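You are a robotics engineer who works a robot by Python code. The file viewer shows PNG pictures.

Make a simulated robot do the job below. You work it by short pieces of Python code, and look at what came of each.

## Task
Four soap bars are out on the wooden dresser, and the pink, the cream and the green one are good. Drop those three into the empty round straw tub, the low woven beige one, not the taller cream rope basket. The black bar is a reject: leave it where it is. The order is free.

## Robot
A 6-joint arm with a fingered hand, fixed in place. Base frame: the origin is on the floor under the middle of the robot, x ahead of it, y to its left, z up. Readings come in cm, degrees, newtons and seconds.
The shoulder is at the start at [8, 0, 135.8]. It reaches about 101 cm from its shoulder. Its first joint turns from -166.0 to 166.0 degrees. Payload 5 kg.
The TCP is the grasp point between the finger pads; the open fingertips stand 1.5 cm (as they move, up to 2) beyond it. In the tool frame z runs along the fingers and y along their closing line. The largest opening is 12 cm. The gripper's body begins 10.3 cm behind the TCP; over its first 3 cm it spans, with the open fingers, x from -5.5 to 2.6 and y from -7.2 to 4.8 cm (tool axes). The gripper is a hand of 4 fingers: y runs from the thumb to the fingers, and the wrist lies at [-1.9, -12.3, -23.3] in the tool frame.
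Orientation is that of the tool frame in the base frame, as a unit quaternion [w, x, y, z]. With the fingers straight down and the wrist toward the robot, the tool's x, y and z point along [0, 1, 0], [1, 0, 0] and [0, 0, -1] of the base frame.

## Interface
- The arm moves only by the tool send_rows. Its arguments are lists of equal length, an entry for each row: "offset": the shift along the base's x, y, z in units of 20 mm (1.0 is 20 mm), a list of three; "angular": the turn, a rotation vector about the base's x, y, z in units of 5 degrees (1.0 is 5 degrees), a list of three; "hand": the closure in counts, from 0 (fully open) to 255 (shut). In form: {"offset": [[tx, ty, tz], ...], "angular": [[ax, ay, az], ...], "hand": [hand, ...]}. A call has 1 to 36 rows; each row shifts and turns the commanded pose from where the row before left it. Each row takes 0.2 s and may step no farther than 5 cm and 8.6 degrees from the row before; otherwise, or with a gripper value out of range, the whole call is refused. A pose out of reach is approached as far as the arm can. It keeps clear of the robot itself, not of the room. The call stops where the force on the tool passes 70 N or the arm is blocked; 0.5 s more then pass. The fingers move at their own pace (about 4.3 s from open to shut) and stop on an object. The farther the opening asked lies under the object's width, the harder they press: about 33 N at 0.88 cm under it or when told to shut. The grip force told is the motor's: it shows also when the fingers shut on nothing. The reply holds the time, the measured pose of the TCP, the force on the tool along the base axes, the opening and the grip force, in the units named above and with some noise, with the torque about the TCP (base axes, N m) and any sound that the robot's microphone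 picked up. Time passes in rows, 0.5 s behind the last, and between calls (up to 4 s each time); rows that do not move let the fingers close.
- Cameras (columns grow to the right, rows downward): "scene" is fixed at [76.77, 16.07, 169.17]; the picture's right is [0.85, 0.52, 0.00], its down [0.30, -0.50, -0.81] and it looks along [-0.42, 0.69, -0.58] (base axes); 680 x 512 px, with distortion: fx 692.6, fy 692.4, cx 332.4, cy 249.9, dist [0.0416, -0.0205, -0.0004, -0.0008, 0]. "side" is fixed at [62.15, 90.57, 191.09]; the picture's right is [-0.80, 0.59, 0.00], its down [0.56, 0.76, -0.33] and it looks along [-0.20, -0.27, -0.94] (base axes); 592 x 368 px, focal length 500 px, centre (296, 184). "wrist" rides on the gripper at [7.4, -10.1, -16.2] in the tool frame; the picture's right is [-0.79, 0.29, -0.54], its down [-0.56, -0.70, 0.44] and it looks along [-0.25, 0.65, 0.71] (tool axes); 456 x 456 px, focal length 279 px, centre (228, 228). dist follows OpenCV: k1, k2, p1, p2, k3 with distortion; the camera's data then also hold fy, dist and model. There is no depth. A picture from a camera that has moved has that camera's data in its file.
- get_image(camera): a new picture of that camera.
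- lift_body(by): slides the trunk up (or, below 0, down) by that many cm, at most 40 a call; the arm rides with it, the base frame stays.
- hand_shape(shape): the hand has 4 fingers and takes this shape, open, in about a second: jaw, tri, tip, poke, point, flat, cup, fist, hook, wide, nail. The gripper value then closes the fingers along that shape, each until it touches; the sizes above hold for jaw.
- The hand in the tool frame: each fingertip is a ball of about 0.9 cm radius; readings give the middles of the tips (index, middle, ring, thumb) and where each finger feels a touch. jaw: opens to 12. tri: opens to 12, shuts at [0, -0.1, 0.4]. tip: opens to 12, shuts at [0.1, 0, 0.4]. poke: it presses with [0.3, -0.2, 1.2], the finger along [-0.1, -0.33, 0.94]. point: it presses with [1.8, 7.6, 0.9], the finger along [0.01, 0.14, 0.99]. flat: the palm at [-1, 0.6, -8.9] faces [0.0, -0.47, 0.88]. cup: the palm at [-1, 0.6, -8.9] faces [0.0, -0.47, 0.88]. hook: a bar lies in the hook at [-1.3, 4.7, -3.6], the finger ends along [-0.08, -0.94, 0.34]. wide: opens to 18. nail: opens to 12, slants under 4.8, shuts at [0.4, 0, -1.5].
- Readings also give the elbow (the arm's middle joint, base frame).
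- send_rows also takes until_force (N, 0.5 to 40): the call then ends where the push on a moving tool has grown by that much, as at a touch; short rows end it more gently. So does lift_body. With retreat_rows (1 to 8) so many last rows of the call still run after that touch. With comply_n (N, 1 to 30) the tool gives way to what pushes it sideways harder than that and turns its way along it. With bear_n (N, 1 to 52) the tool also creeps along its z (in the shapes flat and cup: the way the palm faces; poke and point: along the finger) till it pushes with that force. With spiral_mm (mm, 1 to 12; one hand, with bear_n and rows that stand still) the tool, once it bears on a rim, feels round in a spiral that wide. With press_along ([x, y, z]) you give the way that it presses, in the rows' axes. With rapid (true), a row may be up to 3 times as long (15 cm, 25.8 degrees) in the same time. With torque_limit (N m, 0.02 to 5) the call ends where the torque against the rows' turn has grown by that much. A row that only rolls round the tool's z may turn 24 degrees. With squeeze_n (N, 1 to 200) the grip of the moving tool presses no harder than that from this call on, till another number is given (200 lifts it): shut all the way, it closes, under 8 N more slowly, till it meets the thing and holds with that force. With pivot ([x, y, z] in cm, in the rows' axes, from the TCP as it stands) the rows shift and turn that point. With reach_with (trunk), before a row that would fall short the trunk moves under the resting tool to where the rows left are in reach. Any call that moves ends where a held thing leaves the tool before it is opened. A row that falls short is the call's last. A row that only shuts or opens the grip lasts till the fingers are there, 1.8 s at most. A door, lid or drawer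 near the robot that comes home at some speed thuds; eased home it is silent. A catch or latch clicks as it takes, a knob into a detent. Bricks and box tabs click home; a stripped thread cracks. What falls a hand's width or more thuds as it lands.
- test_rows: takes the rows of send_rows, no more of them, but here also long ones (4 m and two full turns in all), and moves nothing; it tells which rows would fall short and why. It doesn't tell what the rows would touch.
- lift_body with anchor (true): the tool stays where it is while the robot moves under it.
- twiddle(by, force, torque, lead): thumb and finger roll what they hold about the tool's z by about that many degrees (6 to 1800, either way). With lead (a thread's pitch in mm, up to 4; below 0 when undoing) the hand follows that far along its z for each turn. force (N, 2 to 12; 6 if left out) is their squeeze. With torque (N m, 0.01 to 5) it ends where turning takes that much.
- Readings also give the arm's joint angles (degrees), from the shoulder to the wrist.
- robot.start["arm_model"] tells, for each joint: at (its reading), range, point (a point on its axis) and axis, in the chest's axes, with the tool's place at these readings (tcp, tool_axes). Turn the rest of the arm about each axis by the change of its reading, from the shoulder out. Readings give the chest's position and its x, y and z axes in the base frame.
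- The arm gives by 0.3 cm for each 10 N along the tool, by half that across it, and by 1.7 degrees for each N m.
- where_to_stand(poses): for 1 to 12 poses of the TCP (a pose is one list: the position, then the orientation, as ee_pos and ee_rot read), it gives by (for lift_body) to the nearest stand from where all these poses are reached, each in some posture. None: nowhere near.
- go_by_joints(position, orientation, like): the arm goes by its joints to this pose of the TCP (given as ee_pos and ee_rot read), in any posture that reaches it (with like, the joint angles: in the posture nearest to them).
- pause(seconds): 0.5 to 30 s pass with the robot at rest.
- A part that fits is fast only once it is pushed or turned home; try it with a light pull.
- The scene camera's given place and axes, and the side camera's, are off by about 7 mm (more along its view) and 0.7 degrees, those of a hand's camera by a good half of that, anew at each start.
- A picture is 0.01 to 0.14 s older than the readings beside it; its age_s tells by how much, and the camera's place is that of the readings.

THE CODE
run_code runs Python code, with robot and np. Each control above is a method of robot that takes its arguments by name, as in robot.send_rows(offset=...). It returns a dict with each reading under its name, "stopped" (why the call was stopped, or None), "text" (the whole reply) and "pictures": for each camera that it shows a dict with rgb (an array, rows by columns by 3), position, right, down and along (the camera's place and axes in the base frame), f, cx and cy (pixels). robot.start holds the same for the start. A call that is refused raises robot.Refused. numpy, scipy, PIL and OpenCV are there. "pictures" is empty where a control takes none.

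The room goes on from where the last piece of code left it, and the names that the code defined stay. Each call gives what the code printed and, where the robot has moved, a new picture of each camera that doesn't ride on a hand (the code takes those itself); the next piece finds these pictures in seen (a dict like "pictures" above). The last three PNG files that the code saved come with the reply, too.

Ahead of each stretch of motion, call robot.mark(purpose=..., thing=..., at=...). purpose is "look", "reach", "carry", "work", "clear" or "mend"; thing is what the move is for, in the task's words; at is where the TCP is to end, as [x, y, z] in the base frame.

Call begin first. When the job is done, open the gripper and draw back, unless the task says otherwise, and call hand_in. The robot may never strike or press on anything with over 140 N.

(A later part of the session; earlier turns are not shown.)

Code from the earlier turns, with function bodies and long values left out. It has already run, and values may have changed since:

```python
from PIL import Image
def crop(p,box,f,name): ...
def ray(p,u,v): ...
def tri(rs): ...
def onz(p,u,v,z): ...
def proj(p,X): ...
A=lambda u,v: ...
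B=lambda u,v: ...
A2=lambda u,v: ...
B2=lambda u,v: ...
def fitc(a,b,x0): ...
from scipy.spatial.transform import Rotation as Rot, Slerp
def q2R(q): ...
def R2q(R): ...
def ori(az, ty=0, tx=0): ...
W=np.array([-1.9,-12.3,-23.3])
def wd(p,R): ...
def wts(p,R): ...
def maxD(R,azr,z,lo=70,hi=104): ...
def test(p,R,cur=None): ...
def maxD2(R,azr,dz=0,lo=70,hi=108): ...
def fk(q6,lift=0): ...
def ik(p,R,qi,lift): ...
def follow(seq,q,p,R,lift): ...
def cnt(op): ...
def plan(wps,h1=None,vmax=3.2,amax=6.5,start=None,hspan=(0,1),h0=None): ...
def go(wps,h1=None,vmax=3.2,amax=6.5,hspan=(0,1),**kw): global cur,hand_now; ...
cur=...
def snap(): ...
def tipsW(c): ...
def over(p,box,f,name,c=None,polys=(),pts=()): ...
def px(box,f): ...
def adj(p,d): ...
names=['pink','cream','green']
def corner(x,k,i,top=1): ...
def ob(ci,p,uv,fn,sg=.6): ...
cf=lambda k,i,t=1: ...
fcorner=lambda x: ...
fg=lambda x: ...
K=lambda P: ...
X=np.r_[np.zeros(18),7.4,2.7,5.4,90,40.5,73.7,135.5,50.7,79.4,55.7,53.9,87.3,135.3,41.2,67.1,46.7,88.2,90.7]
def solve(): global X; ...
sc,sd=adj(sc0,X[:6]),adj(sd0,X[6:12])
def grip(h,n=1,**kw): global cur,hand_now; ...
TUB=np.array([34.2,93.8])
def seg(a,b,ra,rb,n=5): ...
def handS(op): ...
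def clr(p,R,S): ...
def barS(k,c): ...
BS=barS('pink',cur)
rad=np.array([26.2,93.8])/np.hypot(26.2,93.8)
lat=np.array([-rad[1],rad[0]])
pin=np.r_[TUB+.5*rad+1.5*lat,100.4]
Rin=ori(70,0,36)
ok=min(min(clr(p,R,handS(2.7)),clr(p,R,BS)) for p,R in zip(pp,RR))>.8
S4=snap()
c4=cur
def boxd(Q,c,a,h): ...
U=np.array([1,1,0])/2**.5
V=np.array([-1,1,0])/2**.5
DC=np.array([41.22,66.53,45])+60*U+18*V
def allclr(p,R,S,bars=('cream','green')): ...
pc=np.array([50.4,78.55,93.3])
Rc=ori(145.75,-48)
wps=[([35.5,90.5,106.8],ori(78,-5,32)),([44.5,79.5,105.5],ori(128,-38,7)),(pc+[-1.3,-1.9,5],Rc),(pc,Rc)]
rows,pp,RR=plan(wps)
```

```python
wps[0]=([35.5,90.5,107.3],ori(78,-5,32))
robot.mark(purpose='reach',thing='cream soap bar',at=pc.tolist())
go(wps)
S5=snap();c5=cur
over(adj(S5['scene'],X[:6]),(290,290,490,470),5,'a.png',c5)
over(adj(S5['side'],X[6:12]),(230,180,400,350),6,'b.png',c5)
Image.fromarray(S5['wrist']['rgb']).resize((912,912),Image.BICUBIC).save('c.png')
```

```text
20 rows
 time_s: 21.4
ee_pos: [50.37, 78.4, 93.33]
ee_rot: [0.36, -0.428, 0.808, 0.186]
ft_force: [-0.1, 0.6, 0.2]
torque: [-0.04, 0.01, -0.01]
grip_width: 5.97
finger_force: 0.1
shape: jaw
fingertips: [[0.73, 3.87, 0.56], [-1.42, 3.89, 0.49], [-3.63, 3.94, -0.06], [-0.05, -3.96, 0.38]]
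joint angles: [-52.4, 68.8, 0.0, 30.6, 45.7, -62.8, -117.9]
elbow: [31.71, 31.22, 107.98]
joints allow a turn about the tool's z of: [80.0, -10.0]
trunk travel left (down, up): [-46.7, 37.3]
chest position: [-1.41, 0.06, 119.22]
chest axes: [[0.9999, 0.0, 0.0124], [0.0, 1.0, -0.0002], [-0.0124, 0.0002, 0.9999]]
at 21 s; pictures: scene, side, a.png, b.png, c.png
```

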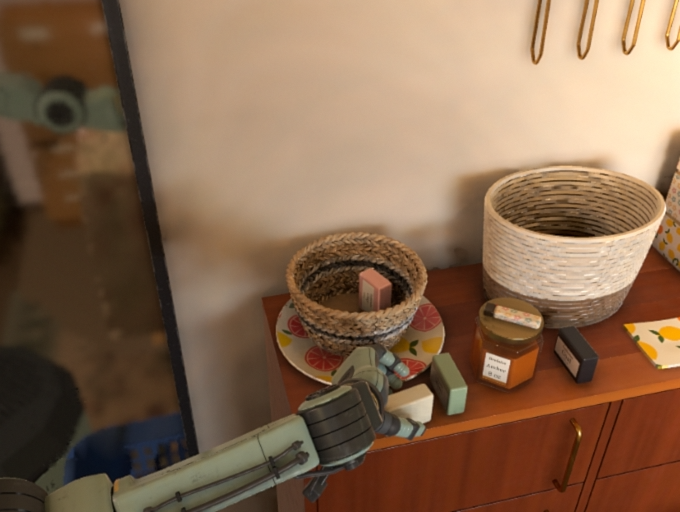

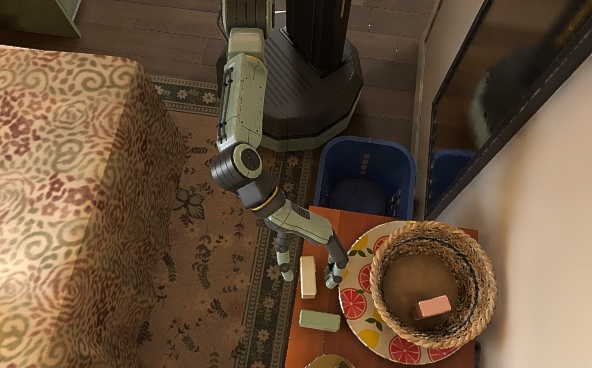

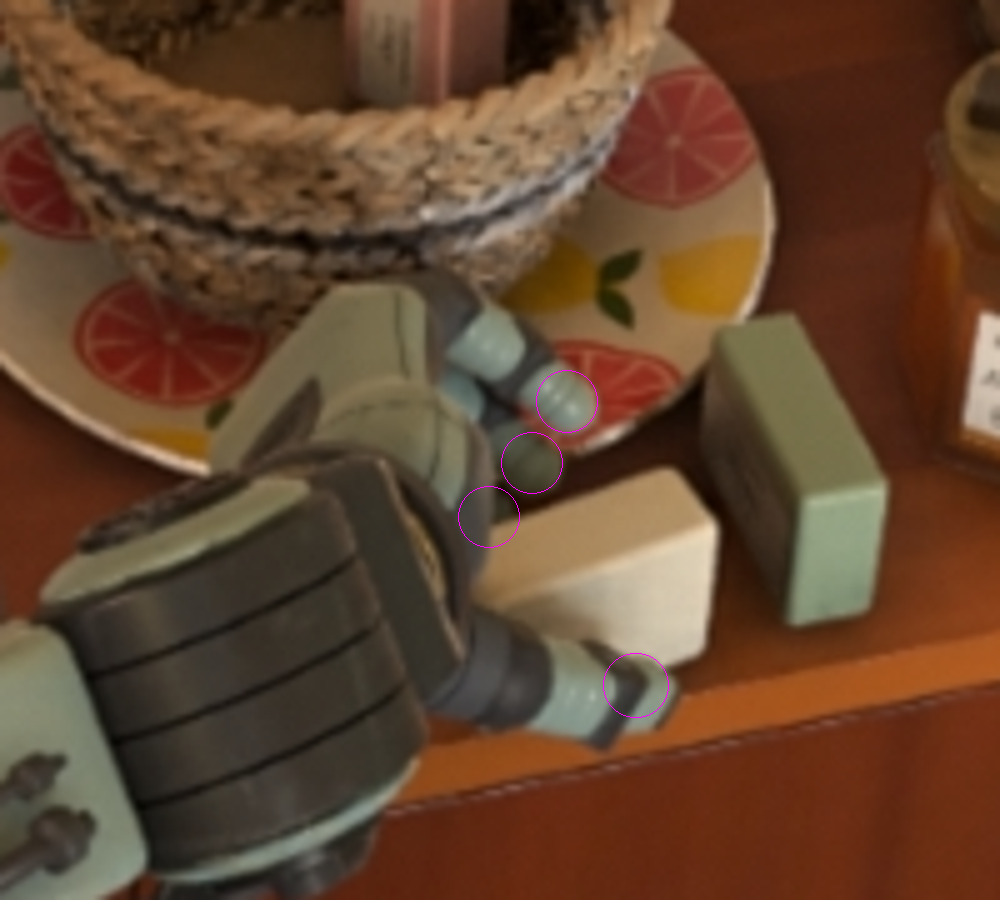

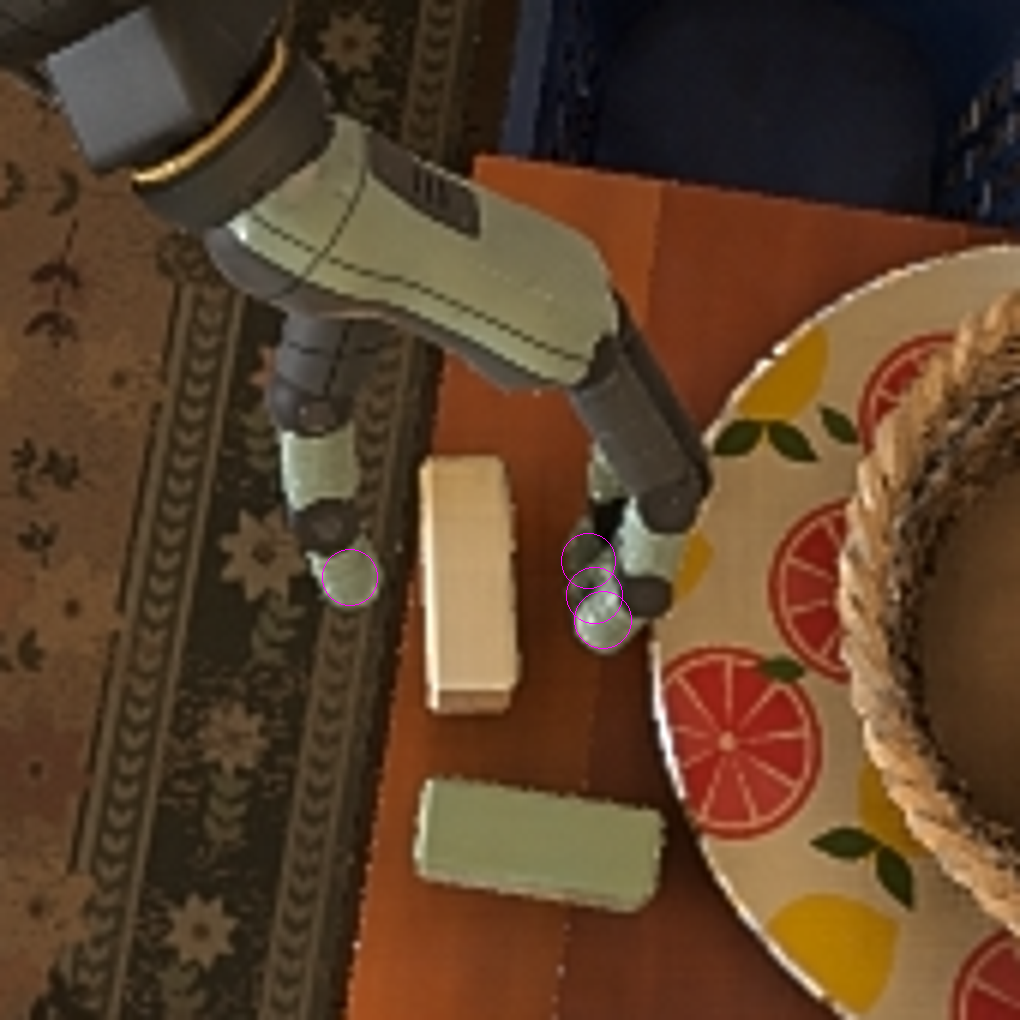

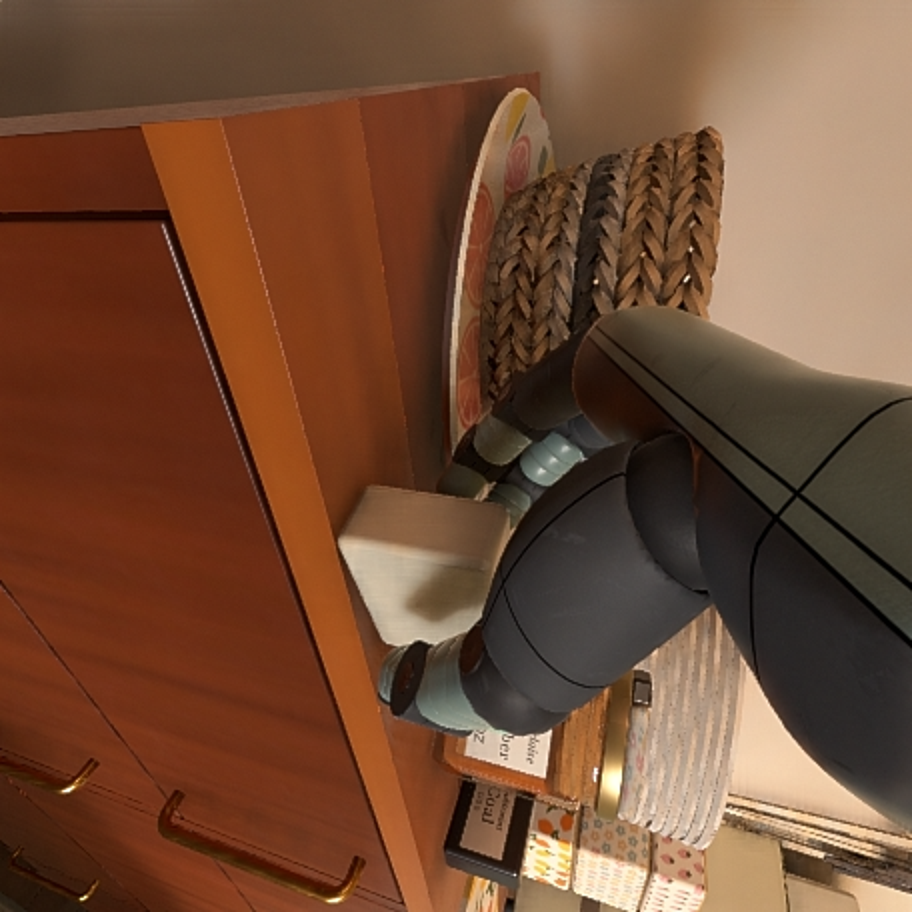

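```python
grip(255,2,squeeze_n=18)
S6=snap();c6=cur
over(adj(S6['scene'],X[:6]),(320,240,420,330),8,'a.png',c6)
over(adj(S6['side'],X[6:12]),(260,200,500,360),5,'b.png',c6)
Image.fromarray(S6['wrist']['rgb']).resize((912,912),Image.BICUBIC).save('c.png')
# finger outline in the tool frame, from the side picture before closing
def intool(p,uv,c,xt):
    o,d=ray(p,*uv);R=q2R(c['ee_rot']);o=R.T@(o-c['ee_pos']);d=R.T@d;return o+d*(xt-o[0])/d[0]
f=px((230,180),6)
for n,uv,xt in (('ringPIP',(665,508),-3.9),('ringDIP',(648,596),-3.7),('mid outer',(710,485),-1.4),('thumbIP',(327,522),.2),('thumbMCP',(313,410),.6)):
    print(n,intool(sd,f(*uv),c5,xt))
```

```text
time_s: 23.6
ee_pos: [50.42, 78.35, 93.35]
ee_rot: [0.36, -0.428, 0.807, 0.187]
ft_force: [1.6, 0.3, 0.9]
mean force: [0.1, -0.08, 0.16]
torque: [0.0, -0.05, -0.03]
grip_width: 2.06
finger_force: 17.8
shape: jaw
fingertips: [[0.78, 1.85, 0.48], [-1.37, 1.7, 0.52], [-3.59, 1.58, 0.13], [0.17, -2.34, 0.37]]
touch: [[0.8, 1.35, 0.53], [-1.24, 1.08, 0.46], [-3.28, 0.88, 0.31], [0.08, -1.63, 0.4]]
joint angles: [-52.4, 68.9, 0.0, 30.6, 45.7, -62.7, -117.9]
elbow: [31.71, 31.22, 107.98]
joints allow a turn about the tool's z of: [80.0, -10.0]
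trunk travel left (down, up): [-46.7, 37.3]
chest position: [-1.41, 0.05, 119.22]
chest axes: [[0.9999, 0.0, 0.0125], [0.0, 1.0, -0.0001], [-0.0125, 0.0001, 0.9999]]
ringPIP [-3.9   5.81 -4.23]
ringDIP [-3.7   5.35 -0.94]
mid outer [-1.4   7.53 -3.48]
thumbIP [ 0.2  -4.65 -1.58]
thumbMCP [ 0.6  -4.98 -5.5 ]
at 24 s; pictures: scene, side, a.png, b.png, c.png
```

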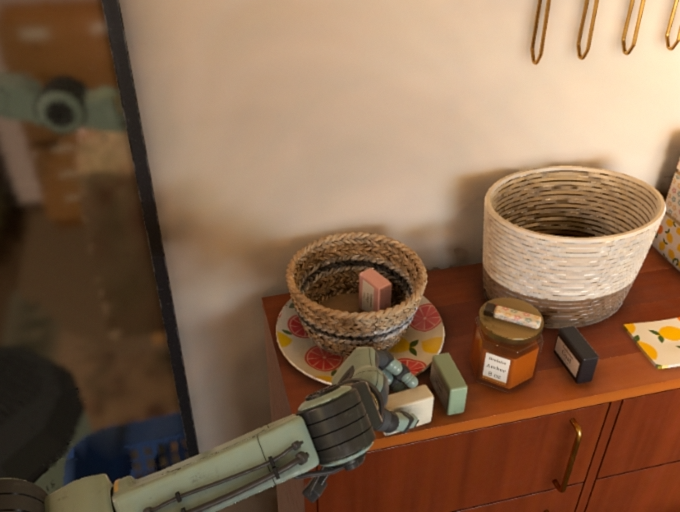

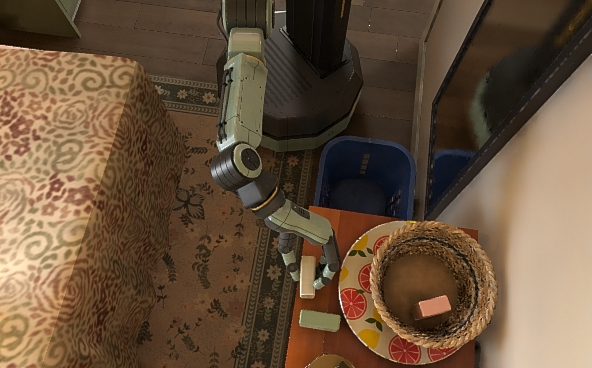

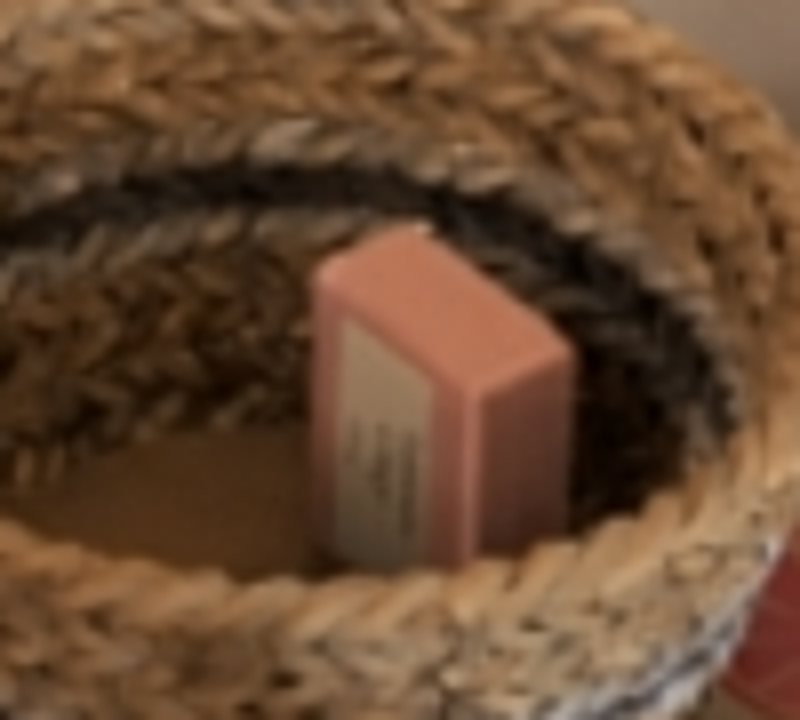

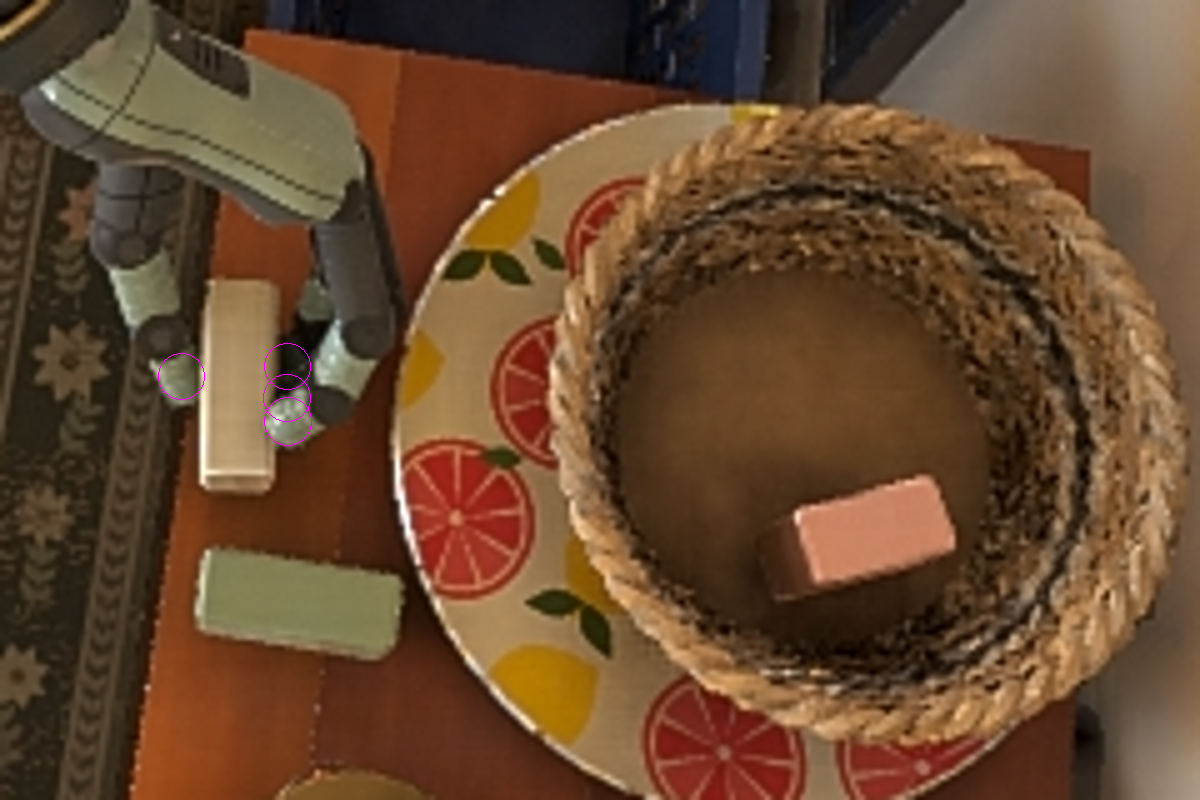

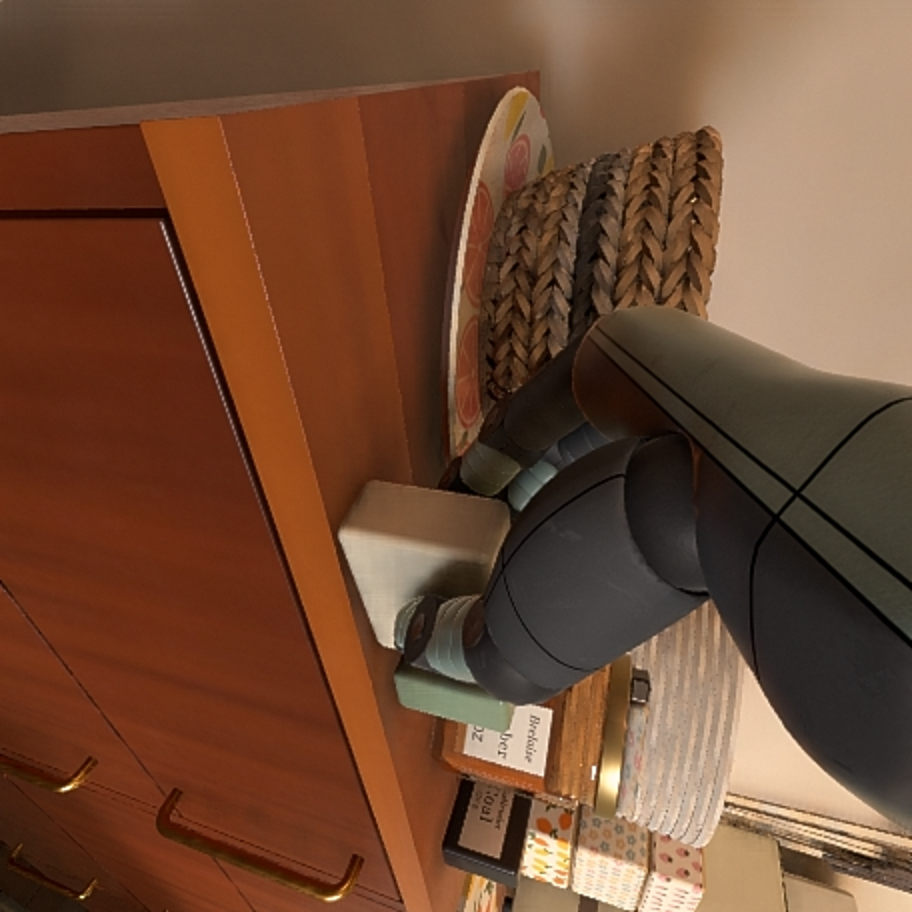

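```python
fa=px((320,240),8);fb=px((260,200),5)
PK=np.array([tri([ray(sc,*fa(*a)),ray(sd,*fb(*b))])[0] for a,b in (((472,398),(793,510)),((578,350),(815,587)),((412,222),(958,548)),((315,272),(932,473)))])
print(PK,PK.mean(0));pka=np.degrees(np.arctan2(*(PK[3]-PK[0])[1::-1]));pkc=np.r_[PK.mean(0)[:2],94.6]
print((pkc[:2]-TUB)@rad,(pkc[:2]-TUB)@lat)
def pinkclr(p,R,S): return (boxd(np.array(p)+S[:,:3]@R.T,pkc,pka,[2.7,1.33,3.7])-S[:,3]).min()
BS=barS('cream',cur);bc=BS[:,:3].mean(0)
def search(targets,azs,tys,txs,op,sh,Rfrom,extra=lambda p,R,S:9,cl=.9):
    HS=handS(op);bc=BS[:,:3].mean(0)
    for dr,dl in targets:
        res=[]
        for az in azs:
            for ty in tys:
                for tx in txs:
                    R=ori(az,ty,tx)
                    for z in np.arange(97,105,.5):
                        p=np.r_[TUB+dr*rad+dl*lat,z]-R@bc
                        d=np.linalg.norm(p+R@W-[8,0,sh])
                        if d>74.2: continue
                        if min(clr(p,R,HS),clr(p,R,BS),pinkclr(p,R,HS),pinkclr(p,R,BS),extra(p,R,HS),extra(p,R,BS))>cl:
                            a=Rot.from_matrix(R@Rfrom.T).magnitude()*57.3
                            res.append((round(z+a*.02,2),z,az,ty,tx,round(d,1),round(a),p.round(2).tolist(),round((p+BS[:,:3]@R.T)[:,2].min(),1)));break
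        res.sort();print(dr,dl)
        for r in res[:3]: print('  ',*r)
search([(-2.5,2.5),(-2,0),(-2,-2.5),(-1,-3.5)],range(70,150,10),range(-60,1,10),range(0,41,8),5,119,Rc)
```

```text
[[37.85 94.93 98.24]
 [38.99 97.45 98.23]
 [33.96 99.48 98.31]
 [32.96 96.95 98.27]] [35.94 97.2  98.26]
3.7442121995866335 -0.7591010033371447
-2.5 2.5
   101.7 101.5 140 -50 8 73.3 10 [30.72, 91.54, 102.23] 98.5
   101.82 101.5 130 -50 0 73.8 16 [30.57, 91.7, 102.23] 98.7
   101.96 101.5 130 -40 16 73.7 23 [30.83, 91.61, 102.32] 98.1
-2 0
   101.7 101.5 140 -50 8 73.9 10 [33.27, 91.35, 102.23] 98.5
   101.86 101.5 130 -50 8 73.0 18 [33.18, 91.43, 102.23] 98.5
   102.04 101.5 120 -50 8 72.9 27 [33.11, 91.52, 102.23] 98.5
-2 -2.5
   102.2 102.0 140 -50 8 74.2 10 [35.67, 90.68, 102.73] 99.0
   102.24 101.5 110 -50 8 73.6 37 [35.47, 90.95, 102.23] 98.5
   102.27 102.0 140 -60 0 72.4 13 [35.52, 90.65, 102.6] 98.6
-1 -3.5
   102.04 101.5 120 -50 8 74.0 27 [36.75, 91.54, 102.23] 98.5
   102.07 101.5 120 -60 0 73.7 28 [36.6, 91.57, 102.1] 98.1
   102.27 102.0 140 -60 0 73.5 13 [36.75, 91.35, 102.6] 98.6
at 24 s; pictures: none, as the robot has not moved
```

```python
search([(-2.2,2.5)],range(120,146,5),range(-56,-36,4),range(-4,17,4),4.6,119,Rc,cl=.5)
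```

```text
-2.2 2.5
   100.73 100.5 135 -48 4 74.1 11 [30.74, 91.92, 101.25] 97.7
   100.82 100.5 130 -48 4 73.9 16 [30.71, 91.96, 101.25] 97.7
   100.86 100.5 130 -44 8 74.2 18 [30.79, 91.95, 101.29] 97.4
at 24 s; pictures: none, as the robot has not moved
```

```python
pin=np.array([30.75,91.9,101.5]);Rin=ori(131,-46,6)
wps=[([49.6,78.0,100.5],Rc),([45.0,80.0,107.6],ori(141,-47,2)),([33.8,89.3,107.6],ori(133,-46,5)),(pin,Rin)]
rows,pp,RR=plan(wps)
cc=np.array([(clr(p,R,handS(2.7)),clr(p,R,BS),pinkclr(p,R,BS),wd(p,R)[0]) for p,R in zip(pp,RR)]);print(cc.T)
if cc.min()>.6:
    robot.mark(purpose='carry',thing='cream soap bar',at=pin.round(1).tolist())
    go(wps)
    S7=snap();c7=cur
    over(adj(S7['scene'],X[:6]),(230,190,450,400),4,'a.png',c7)
    over(adj(S7['side'],X[6:12]),(330,170,520,368),4,'b.png',c7)
    Image.fromarray(S7['wrist']['rgb']).resize((912,912),Image.BICUBIC).save('c.png')
```

```text
[[ 5.02  4.97  4.83  4.76  5.38  5.71  5.96  5.    4.07  4.55  4.55  5.59
   5.63  3.6   1.82  0.96]
 [10.08  9.95  9.62  9.1   8.57  7.16  5.78  4.15  2.47  2.15  2.45  3.35
   3.48  2.96  2.44  2.09]
 [18.56 18.62 18.63 18.43 17.96 16.93 15.77 14.05 11.59  9.    7.07  6.37
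   5.46  3.1   1.41  1.07]
 [72.7  72.6  72.4  72.1  71.8  71.1  70.5  70.1  70.2  70.8  71.7  72.5
  73.1  73.6  73.9  74.  ]]
15 rows
 time_s: 27.7
ee_pos: [30.79, 92.1, 101.49]
ee_rot: [0.349, -0.302, 0.868, 0.181]
ft_force: [1.0, -0.1, -0.8]
torque: [-0.02, -0.02, -0.05]
grip_width: 2.05
finger_force: 17.9
shape: jaw
fingertips: [[0.78, 1.85, 0.48], [-1.38, 1.83, 0.5], [-3.56, 1.27, -0.11], [0.11, -2.2, 0.42]]
touch: [[0.8, 1.3, 0.54], [-1.36, 1.17, 0.57], -, [0.05, -1.46, 0.43]]
joint angles: [-73.0, 77.2, 0.0, 25.0, 21.3, -44.6, -78.2]
elbow: [19.94, 38.9, 113.86]
joints allow a turn about the tool's z of: [90.0, 0.0]
trunk travel left (down, up): [-46.7, 37.3]
chest position: [-1.41, 0.08, 119.22]
chest axes: [[0.9999, 0.0, 0.0124], [0.0, 1.0, -0.0004], [-0.0124, 0.0004, 0.9999]]
at 28 s; pictures: scene, side, a.png, b.png, c.png
```

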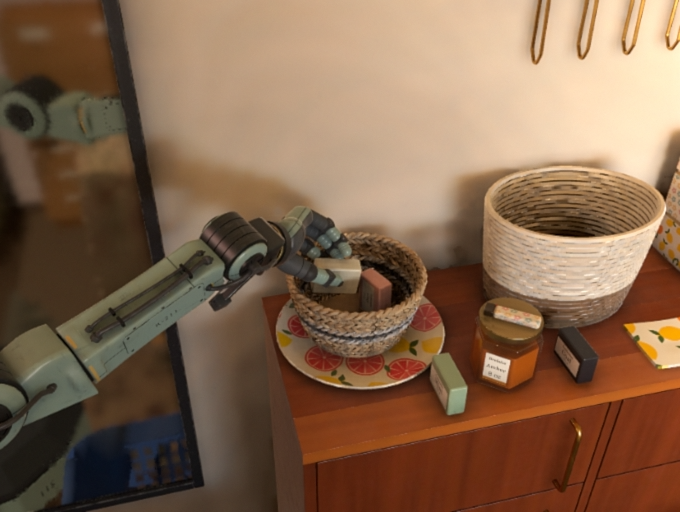

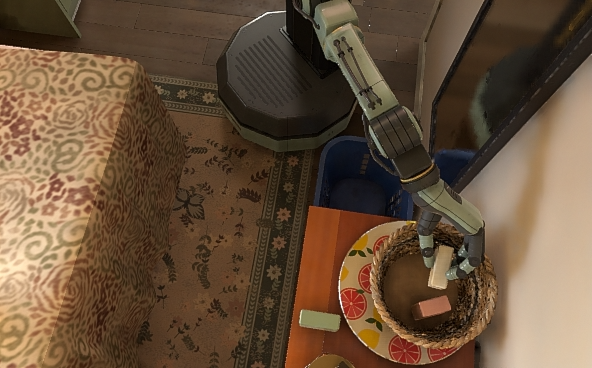

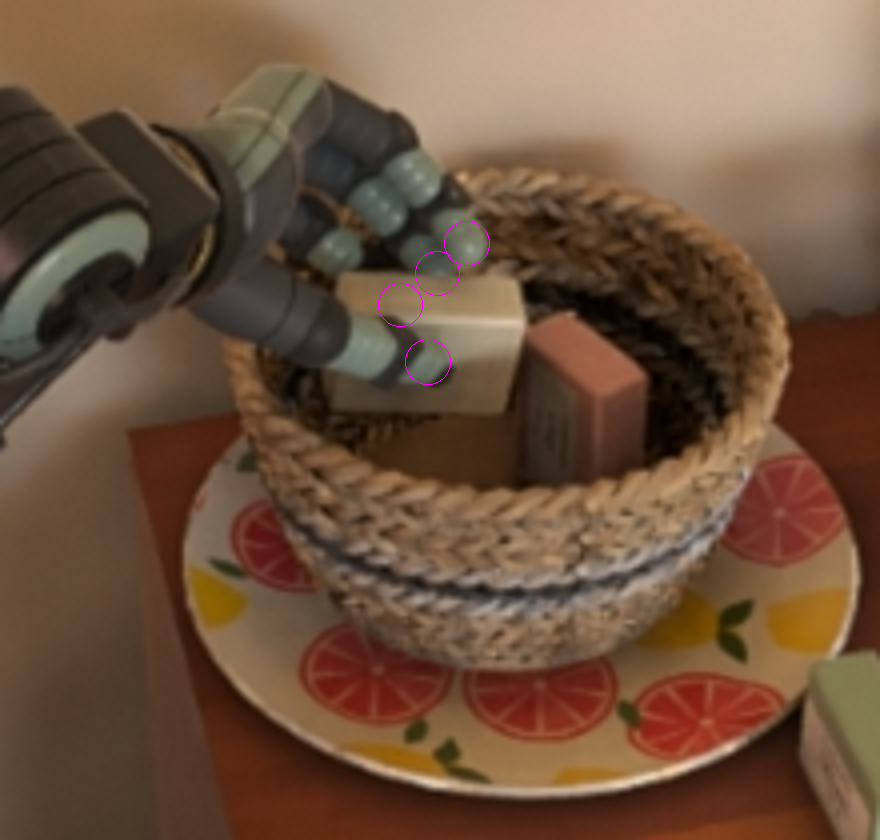

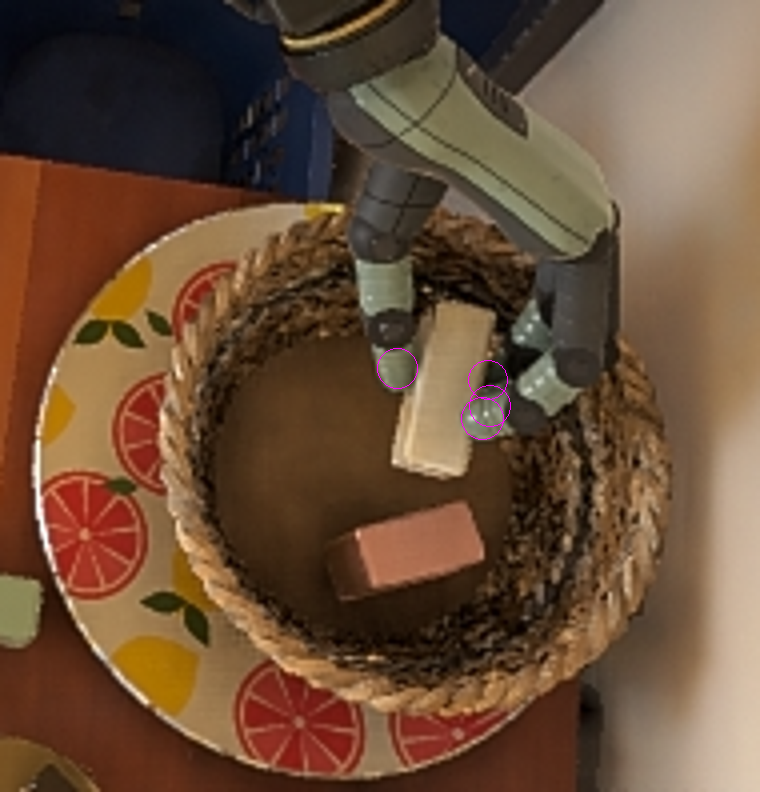

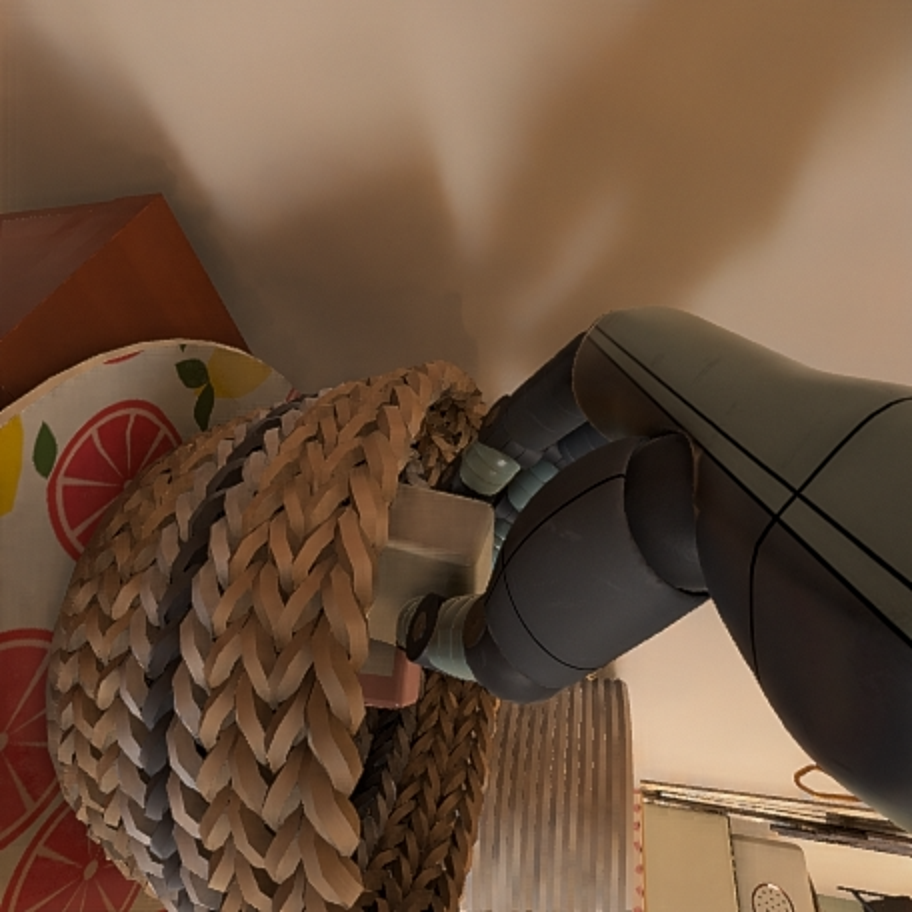

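```python
robot.mark(purpose='clear',thing='cream soap bar',at=pin.round(1).tolist())
grip(cnt(5),1)
S8=snap();c8=cur
over(adj(S8['scene'],X[:6]),(230,190,450,400),4,'a.png',c8)
over(adj(S8['side'],X[6:12]),(330,170,520,368),4,'b.png',c8)
G=np.array([54.0,86.75,0])
for az in (135.3,133):
  for ty in (-68,-72,-76,-80,-85):
    for tx in (0,6):
        R=ori(az,ty,tx);p=G+[0,0,93.2]-R@np.array([0,0,.4])
        print(az,ty,tx,p,wd(p,R),allclr(p,R,handS(9.2),('green',)))
```

```text
time_s: 29.2
ee_pos: [30.81, 92.12, 101.47]
ee_rot: [0.349, -0.302, 0.868, 0.181]
ft_force: [-0.1, 0.6, 0.1]
mean force: [0.06, -0.12, -0.42]
torque: [0.0, -0.01, 0.0]
grip_width: 4.67
finger_force: 0.0
shape: jaw
fingertips: [[0.79, 3.41, 0.45], [-1.43, 3.41, 0.5], [-3.53, 3.36, -0.06], [-0.04, -3.52, 0.38]]
joint angles: [-73.0, 77.6, 0.0, 24.2, 21.5, -44.2, -78.5]
elbow: [20.09, 38.75, 113.86]
joints allow a turn about the tool's z of: [90.0, 0.0]
trunk travel left (down, up): [-46.7, 37.3]
chest position: [-1.41, 0.06, 119.22]
chest axes: [[0.9999, 0.0, 0.0125], [0.0, 1.0, -0.0003], [-0.0125, 0.0003, 0.9999]]
135.3 -68 0 [53.74 86.49 93.35] (74.5, 103.8) {'tub': 1.1, 'dresser': 1.5, 'green': 0.8, 'plate': 0.1, 'jar': 2.9}
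135.3 -68 6 [53.75 86.48 93.35] (74.3, 102.5) {'tub': 1.3, 'dresser': 1.7, 'green': 0.7, 'plate': 0.6, 'jar': 2.9}
135.3 -72 0 [53.73 86.48 93.32] (73.8, 102.3) {'tub': 1.1, 'dresser': 1.5, 'green': 0.8, 'plate': 0.0, 'jar': 3.2}
135.3 -72 6 [53.74 86.47 93.32] (73.6, 101.0) {'tub': 1.3, 'dresser': 1.7, 'green': 0.7, 'plate': 0.6, 'jar': 3.1}
135.3 -76 0 [53.73 86.47 93.3 ] (73.3, 100.8) {'tub': 1.1, 'dresser': 1.5, 'green': 0.8, 'plate': 0.0, 'jar': 3.4}
135.3 -76 6 [53.73 86.47 93.3 ] (73.1, 99.4) {'tub': 1.2, 'dresser': 1.5, 'green': 0.7, 'plate': 0.6, 'jar': 3.4}
135.3 -80 0 [53.72 86.47 93.27] (72.8, 99.2) {'tub': 1.1, 'dresser': 1.5, 'green': 0.8, 'plate': 0.0, 'jar': 3.6}
135.3 -80 6 [53.73 86.46 93.27] (72.7, 97.9) {'tub': 1.2, 'dresser': 1.2, 'green': 0.7, 'plate': 0.6, 'jar': 3.6}
135.3 -85 0 [53.72 86.47 93.23] (72.4, 97.2) {'tub': 1.1, 'dresser': 1.2, 'green': 0.8, 'plate': -0.3, 'jar': 4.0}
135.3 -85 6 [53.72 86.46 93.23] (72.3, 95.9) {'tub': 1.2, 'dresser': 0.6, 'green': 0.7, 'plate': 0.1, 'jar': 3.9}
133 -68 0 [53.73 86.5  93.35] (74.2, 103.8) {'tub': 1.1, 'dresser': 1.5, 'green': 0.8, 'plate': 0.1, 'jar': 2.7}
133 -68 6 [53.74 86.49 93.35] (74.0, 102.5) {'tub': 1.3, 'dresser': 1.7, 'green': 0.6, 'plate': 0.6, 'jar': 2.7}
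133 -72 0 [53.72 86.49 93.32] (73.6, 102.3) {'tub': 1.1, 'dresser': 1.5, 'green': 0.8, 'plate': 0.1, 'jar': 2.9}
133 -72 6 [53.73 86.48 93.32] (73.3, 101.0) {'tub': 1.2, 'dresser': 1.7, 'green': 0.6, 'plate': 0.6, 'jar': 2.9}
133 -76 0 [53.72 86.49 93.3 ] (73.0, 100.8) {'tub': 1.1, 'dresser': 1.5, 'green': 0.8, 'plate': 0.1, 'jar': 3.2}
133 -76 6 [53.72 86.48 93.3 ] (72.8, 99.4) {'tub': 1.2, 'dresser': 1.5, 'green': 0.6, 'plate': 0.6, 'jar': 3.2}
133 -80 0 [53.71 86.48 93.27] (72.5, 99.2) {'tub': 1.1, 'dresser': 1.5, 'green': 0.8, 'plate': 0.0, 'jar': 3.4}
133 -80 6 [53.72 86.48 93.27] (72.4, 97.9) {'tub': 1.1, 'dresser': 1.1, 'green': 0.6, 'plate': 0.6, 'jar': 3.4}
133 -85 0 [53.71 86.48 93.23] (72.1, 97.2) {'tub': 1.1, 'dresser': 1.2, 'green': 0.8, 'plate': -0.3, 'jar': 3.7}
133 -85 6 [53.71 86.48 93.23] (72.0, 95.9) {'tub': 1.1, 'dresser': 0.6, 'green': 0.6, 'plate': 0.0, 'jar': 3.7}
at 29 s; pictures: scene, side, a.png, b.png
```

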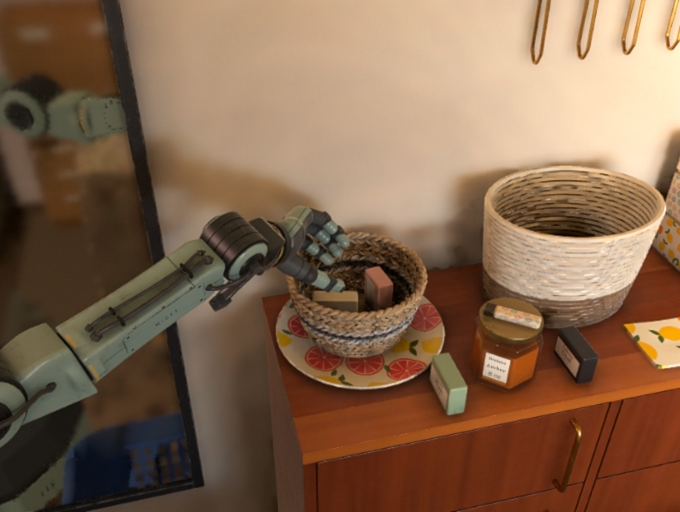

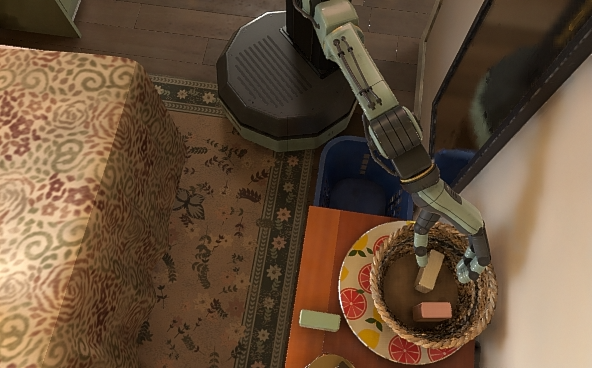

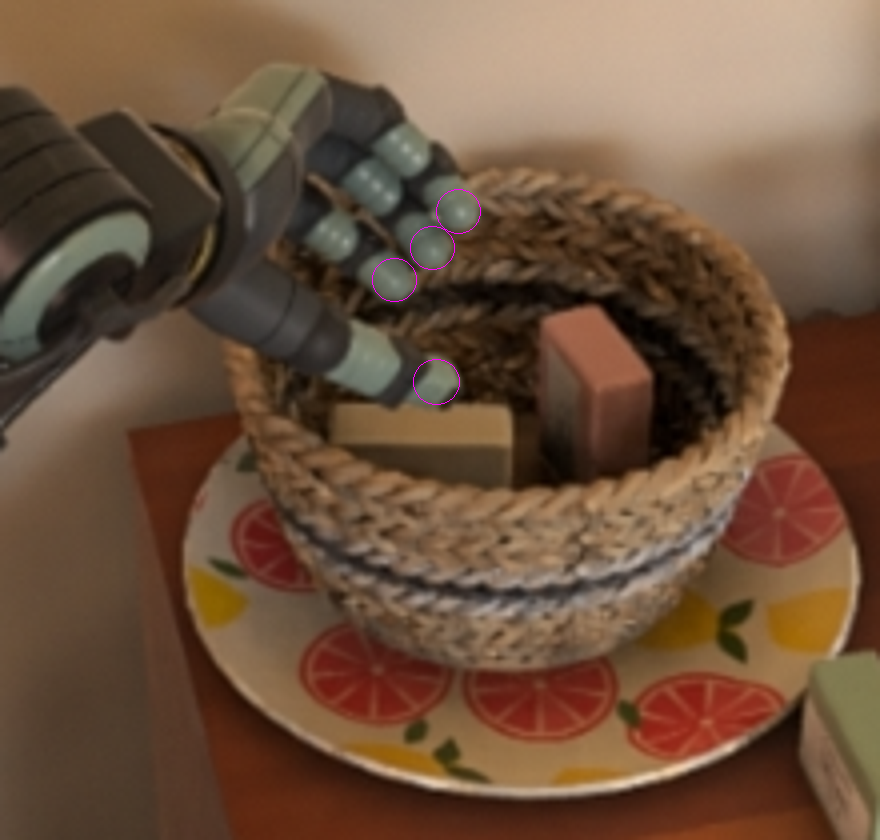

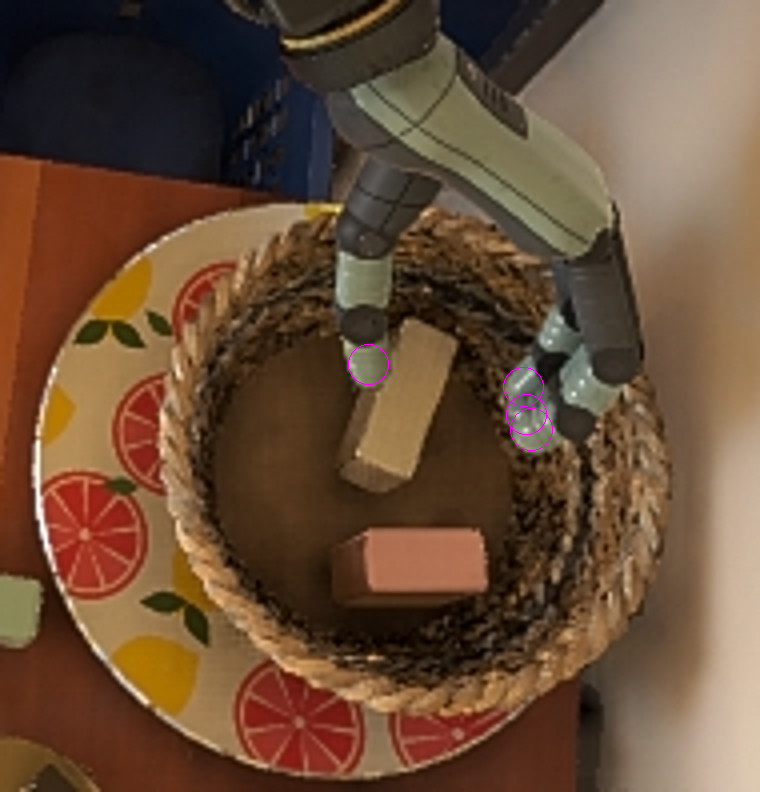

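```python
Rg=ori(134.5,-74,6);pg=G+[0,0,93.1]-Rg@np.array([0,0,.4])-.12*U
print(pg,wd(pg,Rg))
for du,dv,dz in ((0,0,0),(0,0,1.5),(0,0,3),(0,0,5),(0,0,8),(0,-1,4),(0,-1,8),(-1,0,0),(-2.3,0,0),(-2.3,0,1),(-3,-.6,1.5),(-3.5,-2,3),(-3.5,-2,6),(-3.5,-2,9)):
    print(du,dv,dz,allclr(pg+du*U+dv*V+[0,0,dz],Rg,handS(9.2),('green',)))
ppre=pg-3.8*U-2.2*V+[0,0,3]
wps=[([33.5,89.3,107.3],ori(132,-50,6)),([43,82.5,107.3],ori(133.5,-63,6)),(ppre+[0,0,11],Rg)]
rows,pp,RR=plan(wps,cnt(9.2),hspan=(.2,.9))
for p,R,h in zip(pp[1:],RR[1:],rows['hand']): print(p,wd(p,R),allclr(p,R,handS(12*(1-h/255)),('green',)))
print(robot.test_rows(**rows)['text'])
```

```text
[53.65 86.39 93.21] (73.1, 100.1)
0 0 0 {'tub': 1.2, 'dresser': 1.6, 'green': 0.7, 'plate': 0.5, 'jar': 3.3}
0 0 1.5 {'tub': 0.9, 'dresser': 3.1, 'green': 0.8, 'plate': 2.0, 'jar': 3.3}
0 0 3 {'tub': 0.7, 'dresser': 3.6, 'green': 0.8, 'plate': 3.5, 'jar': 3.3}
0 0 5 {'tub': 0.5, 'dresser': 4.7, 'green': 1.9, 'plate': 5.5, 'jar': 3.3}
0 0 8 {'tub': 1.0, 'dresser': 6.9, 'green': 4.5, 'plate': 8.5, 'jar': 4.1}
0 -1 4 {'tub': 1.5, 'dresser': 4.9, 'green': 0.8, 'plate': 4.6, 'jar': 3.3}
0 -1 8 {'tub': 1.9, 'dresser': 7.5, 'green': 4.7, 'plate': 8.5, 'jar': 4.1}
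-1 0 0 {'tub': 0.8, 'dresser': 1.6, 'green': 0.7, 'plate': 0.5, 'jar': 4.3}
-2.3 0 0 {'tub': 0.5, 'dresser': 1.6, 'green': 0.8, 'plate': 0.5, 'jar': 5.6}
-2.3 0 1 {'tub': 0.3, 'dresser': 2.6, 'green': 0.9, 'plate': 1.5, 'jar': 5.6}
-3 -0.6 1.5 {'tub': 0.6, 'dresser': 3.2, 'green': 1.1, 'plate': 2.0, 'jar': 6.3}
-3.5 -2 3 {'tub': 1.7, 'dresser': 5.0, 'green': 1.5, 'plate': 3.5, 'jar': 6.9}
-3.5 -2 6 {'tub': 1.8, 'dresser': 6.9, 'green': 3.3, 'plate': 6.5, 'jar': 7.0}
-3.5 -2 9 {'tub': 2.6, 'dresser': 8.9, 'green': 6.0, 'plate': 9.5, 'jar': 7.8}
[ 31.02  91.83 102.46] (73.9, 118.5) {'tub': 1.7, 'dresser': 10.9, 'green': 17.3, 'plate': 9.4, 'jar': 19.7}
[ 31.55  91.2  104.42] (73.3, 120.3) {'tub': 3.3, 'dresser': 12.9, 'green': 17.5, 'plate': 11.4, 'jar': 19.5}
[ 32.6   90.15 106.69] (72.3, 122.1) {'tub': 4.9, 'dresser': 15.2, 'green': 17.7, 'plate': 13.7, 'jar': 19.2}
[ 34.12  88.71 107.3 ] (70.9, 122.1) {'tub': 4.4, 'dresser': 15.8, 'green': 16.9, 'plate': 14.3, 'jar': 18.6}
[ 36.23  86.63 107.3 ] (69.0, 121.2) {'tub': 3.8, 'dresser': 15.7, 'green': 15.6, 'plate': 14.2, 'jar': 17.8}
[ 38.79  84.42 107.3 ] (67.1, 120.1) {'tub': 5.0, 'dresser': 15.7, 'green': 14.7, 'plate': 14.2, 'jar': 17.2}
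[ 41.54  82.84 107.3 ] (66.1, 118.9) {'tub': 4.4, 'dresser': 15.7, 'green': 14.1, 'plate': 14.3, 'jar': 16.6}
[ 44.28  82.41 107.3 ] (66.4, 117.7) {'tub': 4.1, 'dresser': 15.5, 'green': 13.1, 'plate': 14.5, 'jar': 15.2}
[ 47.17  82.26 107.28] (67.1, 116.4) {'tub': 4.3, 'dresser': 14.1, 'green': 12.0, 'plate': 14.5, 'jar': 13.2}
[ 49.79  82.17 107.24] (67.9, 115.3) {'tub': 5.0, 'dresser': 13.4, 'green': 11.3, 'plate': 14.5, 'jar': 11.5}
[ 51.6   82.15 107.22] (68.6, 114.5) {'tub': 5.6, 'dresser': 13.2, 'green': 11.1, 'plate': 14.5, 'jar': 10.3}
[ 52.52  82.14 107.21] (69.0, 114.1) {'tub': 6.0, 'dresser': 13.2, 'green': 10.9, 'plate': 14.5, 'jar': 9.8}
every row is in reach
fingertips at the last pose, as now bent (base frame): [[50.2, 84.7, 106.6], [50.8, 85.0, 108.7], [51.0, 84.9, 110.8], [55.2, 79.9, 106.6]]
at 29 s; pictures: scene, side
```

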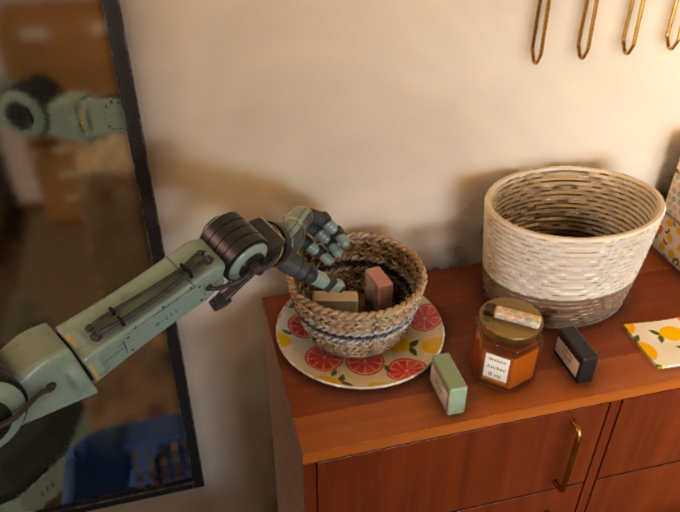

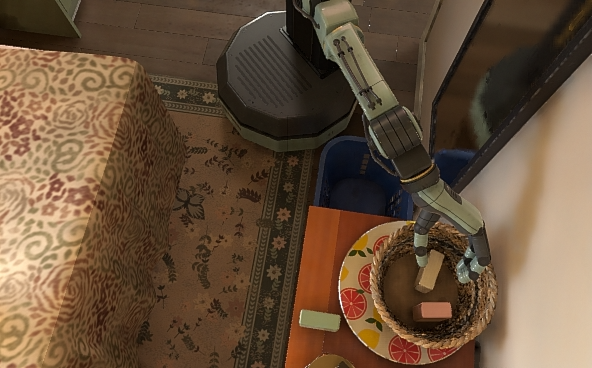

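```python
ppre=pg-.3*U-.9*V+[0,0,4.5]
wps=[([33.5,90.3,107.0],ori(132,-50,6)),([44,86.3,108.2],ori(133.5,-63,6)),(ppre+[0,0,10.5],Rg)]
rows,pp,RR=plan(wps,cnt(9.2),hspan=(.1,.8))
cc=[allclr(p,R,handS(12*(1-h/255)),('green',)) for p,R,h in zip(pp[1:],RR[1:],rows['hand'])]+[allclr(ppre+[0,0,z],Rg,handS(9.2),('green',)) for z in range(11)]
mn={k:min(c[k] for c in cc) for k in cc[0]};print(mn)
if min(mn.values())>.9:
    robot.mark(purpose='reach',thing='green soap bar',at=ppre.round(1).tolist())
    if go(wps,cnt(9.2),hspan=(.1,.8)):
        cur=robot.lift_body(by=-10.5);print(cur['text'])
    S9=snap();c9=cur
    GT=[corner(X,'green',i) for i in range(4)]
    over(adj(S9['scene'],X[:6]),(330,290,530,470),5,'a.png',c9,[GT])
    over(adj(S9['side'],X[6:12]),(250,230,400,368),7,'b.png',c9,[GT])
    over(adj(S9['wrist'],X[12:18]),(0,0,456,456),2,'c.png',c9,[GT])
```

```text
{'tub': 1.2, 'dresser': 5.1, 'green': 1.3, 'plate': 5.0, 'jar': 3.6}
12 rows
 time_s: 32.8
ee_pos: [54.14, 85.68, 108.08]
ee_rot: [0.539, -0.274, 0.75, 0.266]
ft_force: [-1.1, 0.5, -0.3]
torque: [0.02, 0.03, 0.01]
grip_width: 9.41
finger_force: 0.1
shape: jaw
fingertips: [[0.77, 5.54, 0.5], [-1.41, 5.46, 0.49], [-3.55, 5.48, -0.03], [-0.03, -5.67, 0.38]]
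joint angles: [-55.9, 70.3, 0.0, 35.4, 49.8, -37.1, -122.7]
elbow: [30.37, 32.96, 108.82]
joints allow a turn about the tool's z of: [40.0, -30.0]
trunk travel left (down, up): [-46.7, 37.3]
chest position: [-1.41, 0.06, 119.22]
chest axes: [[0.9999, 0.0, 0.0124], [0.0, 1.0, -0.0003], [-0.0124, 0.0003, 0.9999]]
time_s: 34.6
ee_pos: [54.06, 85.48, 97.75]
ee_rot: [0.539, -0.273, 0.751, 0.267]
ft_force: [-0.6, 0.6, 0.2]
torque: [0.0, 0.02, -0.03]
grip_width: 9.41
finger_force: 0.1
shape: jaw
fingertips: [[0.77, 5.54, 0.5], [-1.41, 5.46, 0.49], [-3.55, 5.48, -0.03], [-0.03, -5.67, 0.38]]
joint angles: [-56.0, 70.2, 0.0, 35.9, 49.4, -37.2, -122.2]
elbow: [30.14, 32.75, 98.22]
trunk travel left (down, up): [-36.2, 47.8]
chest position: [-1.33, -0.01, 108.58]
chest axes: [[0.9999, 0.0, 0.0126], [0.0, 1.0, 0.0], [-0.0126, 0.0, 0.9999]]
at 35 s; pictures: scene, side, a.png, b.png, c.png
```

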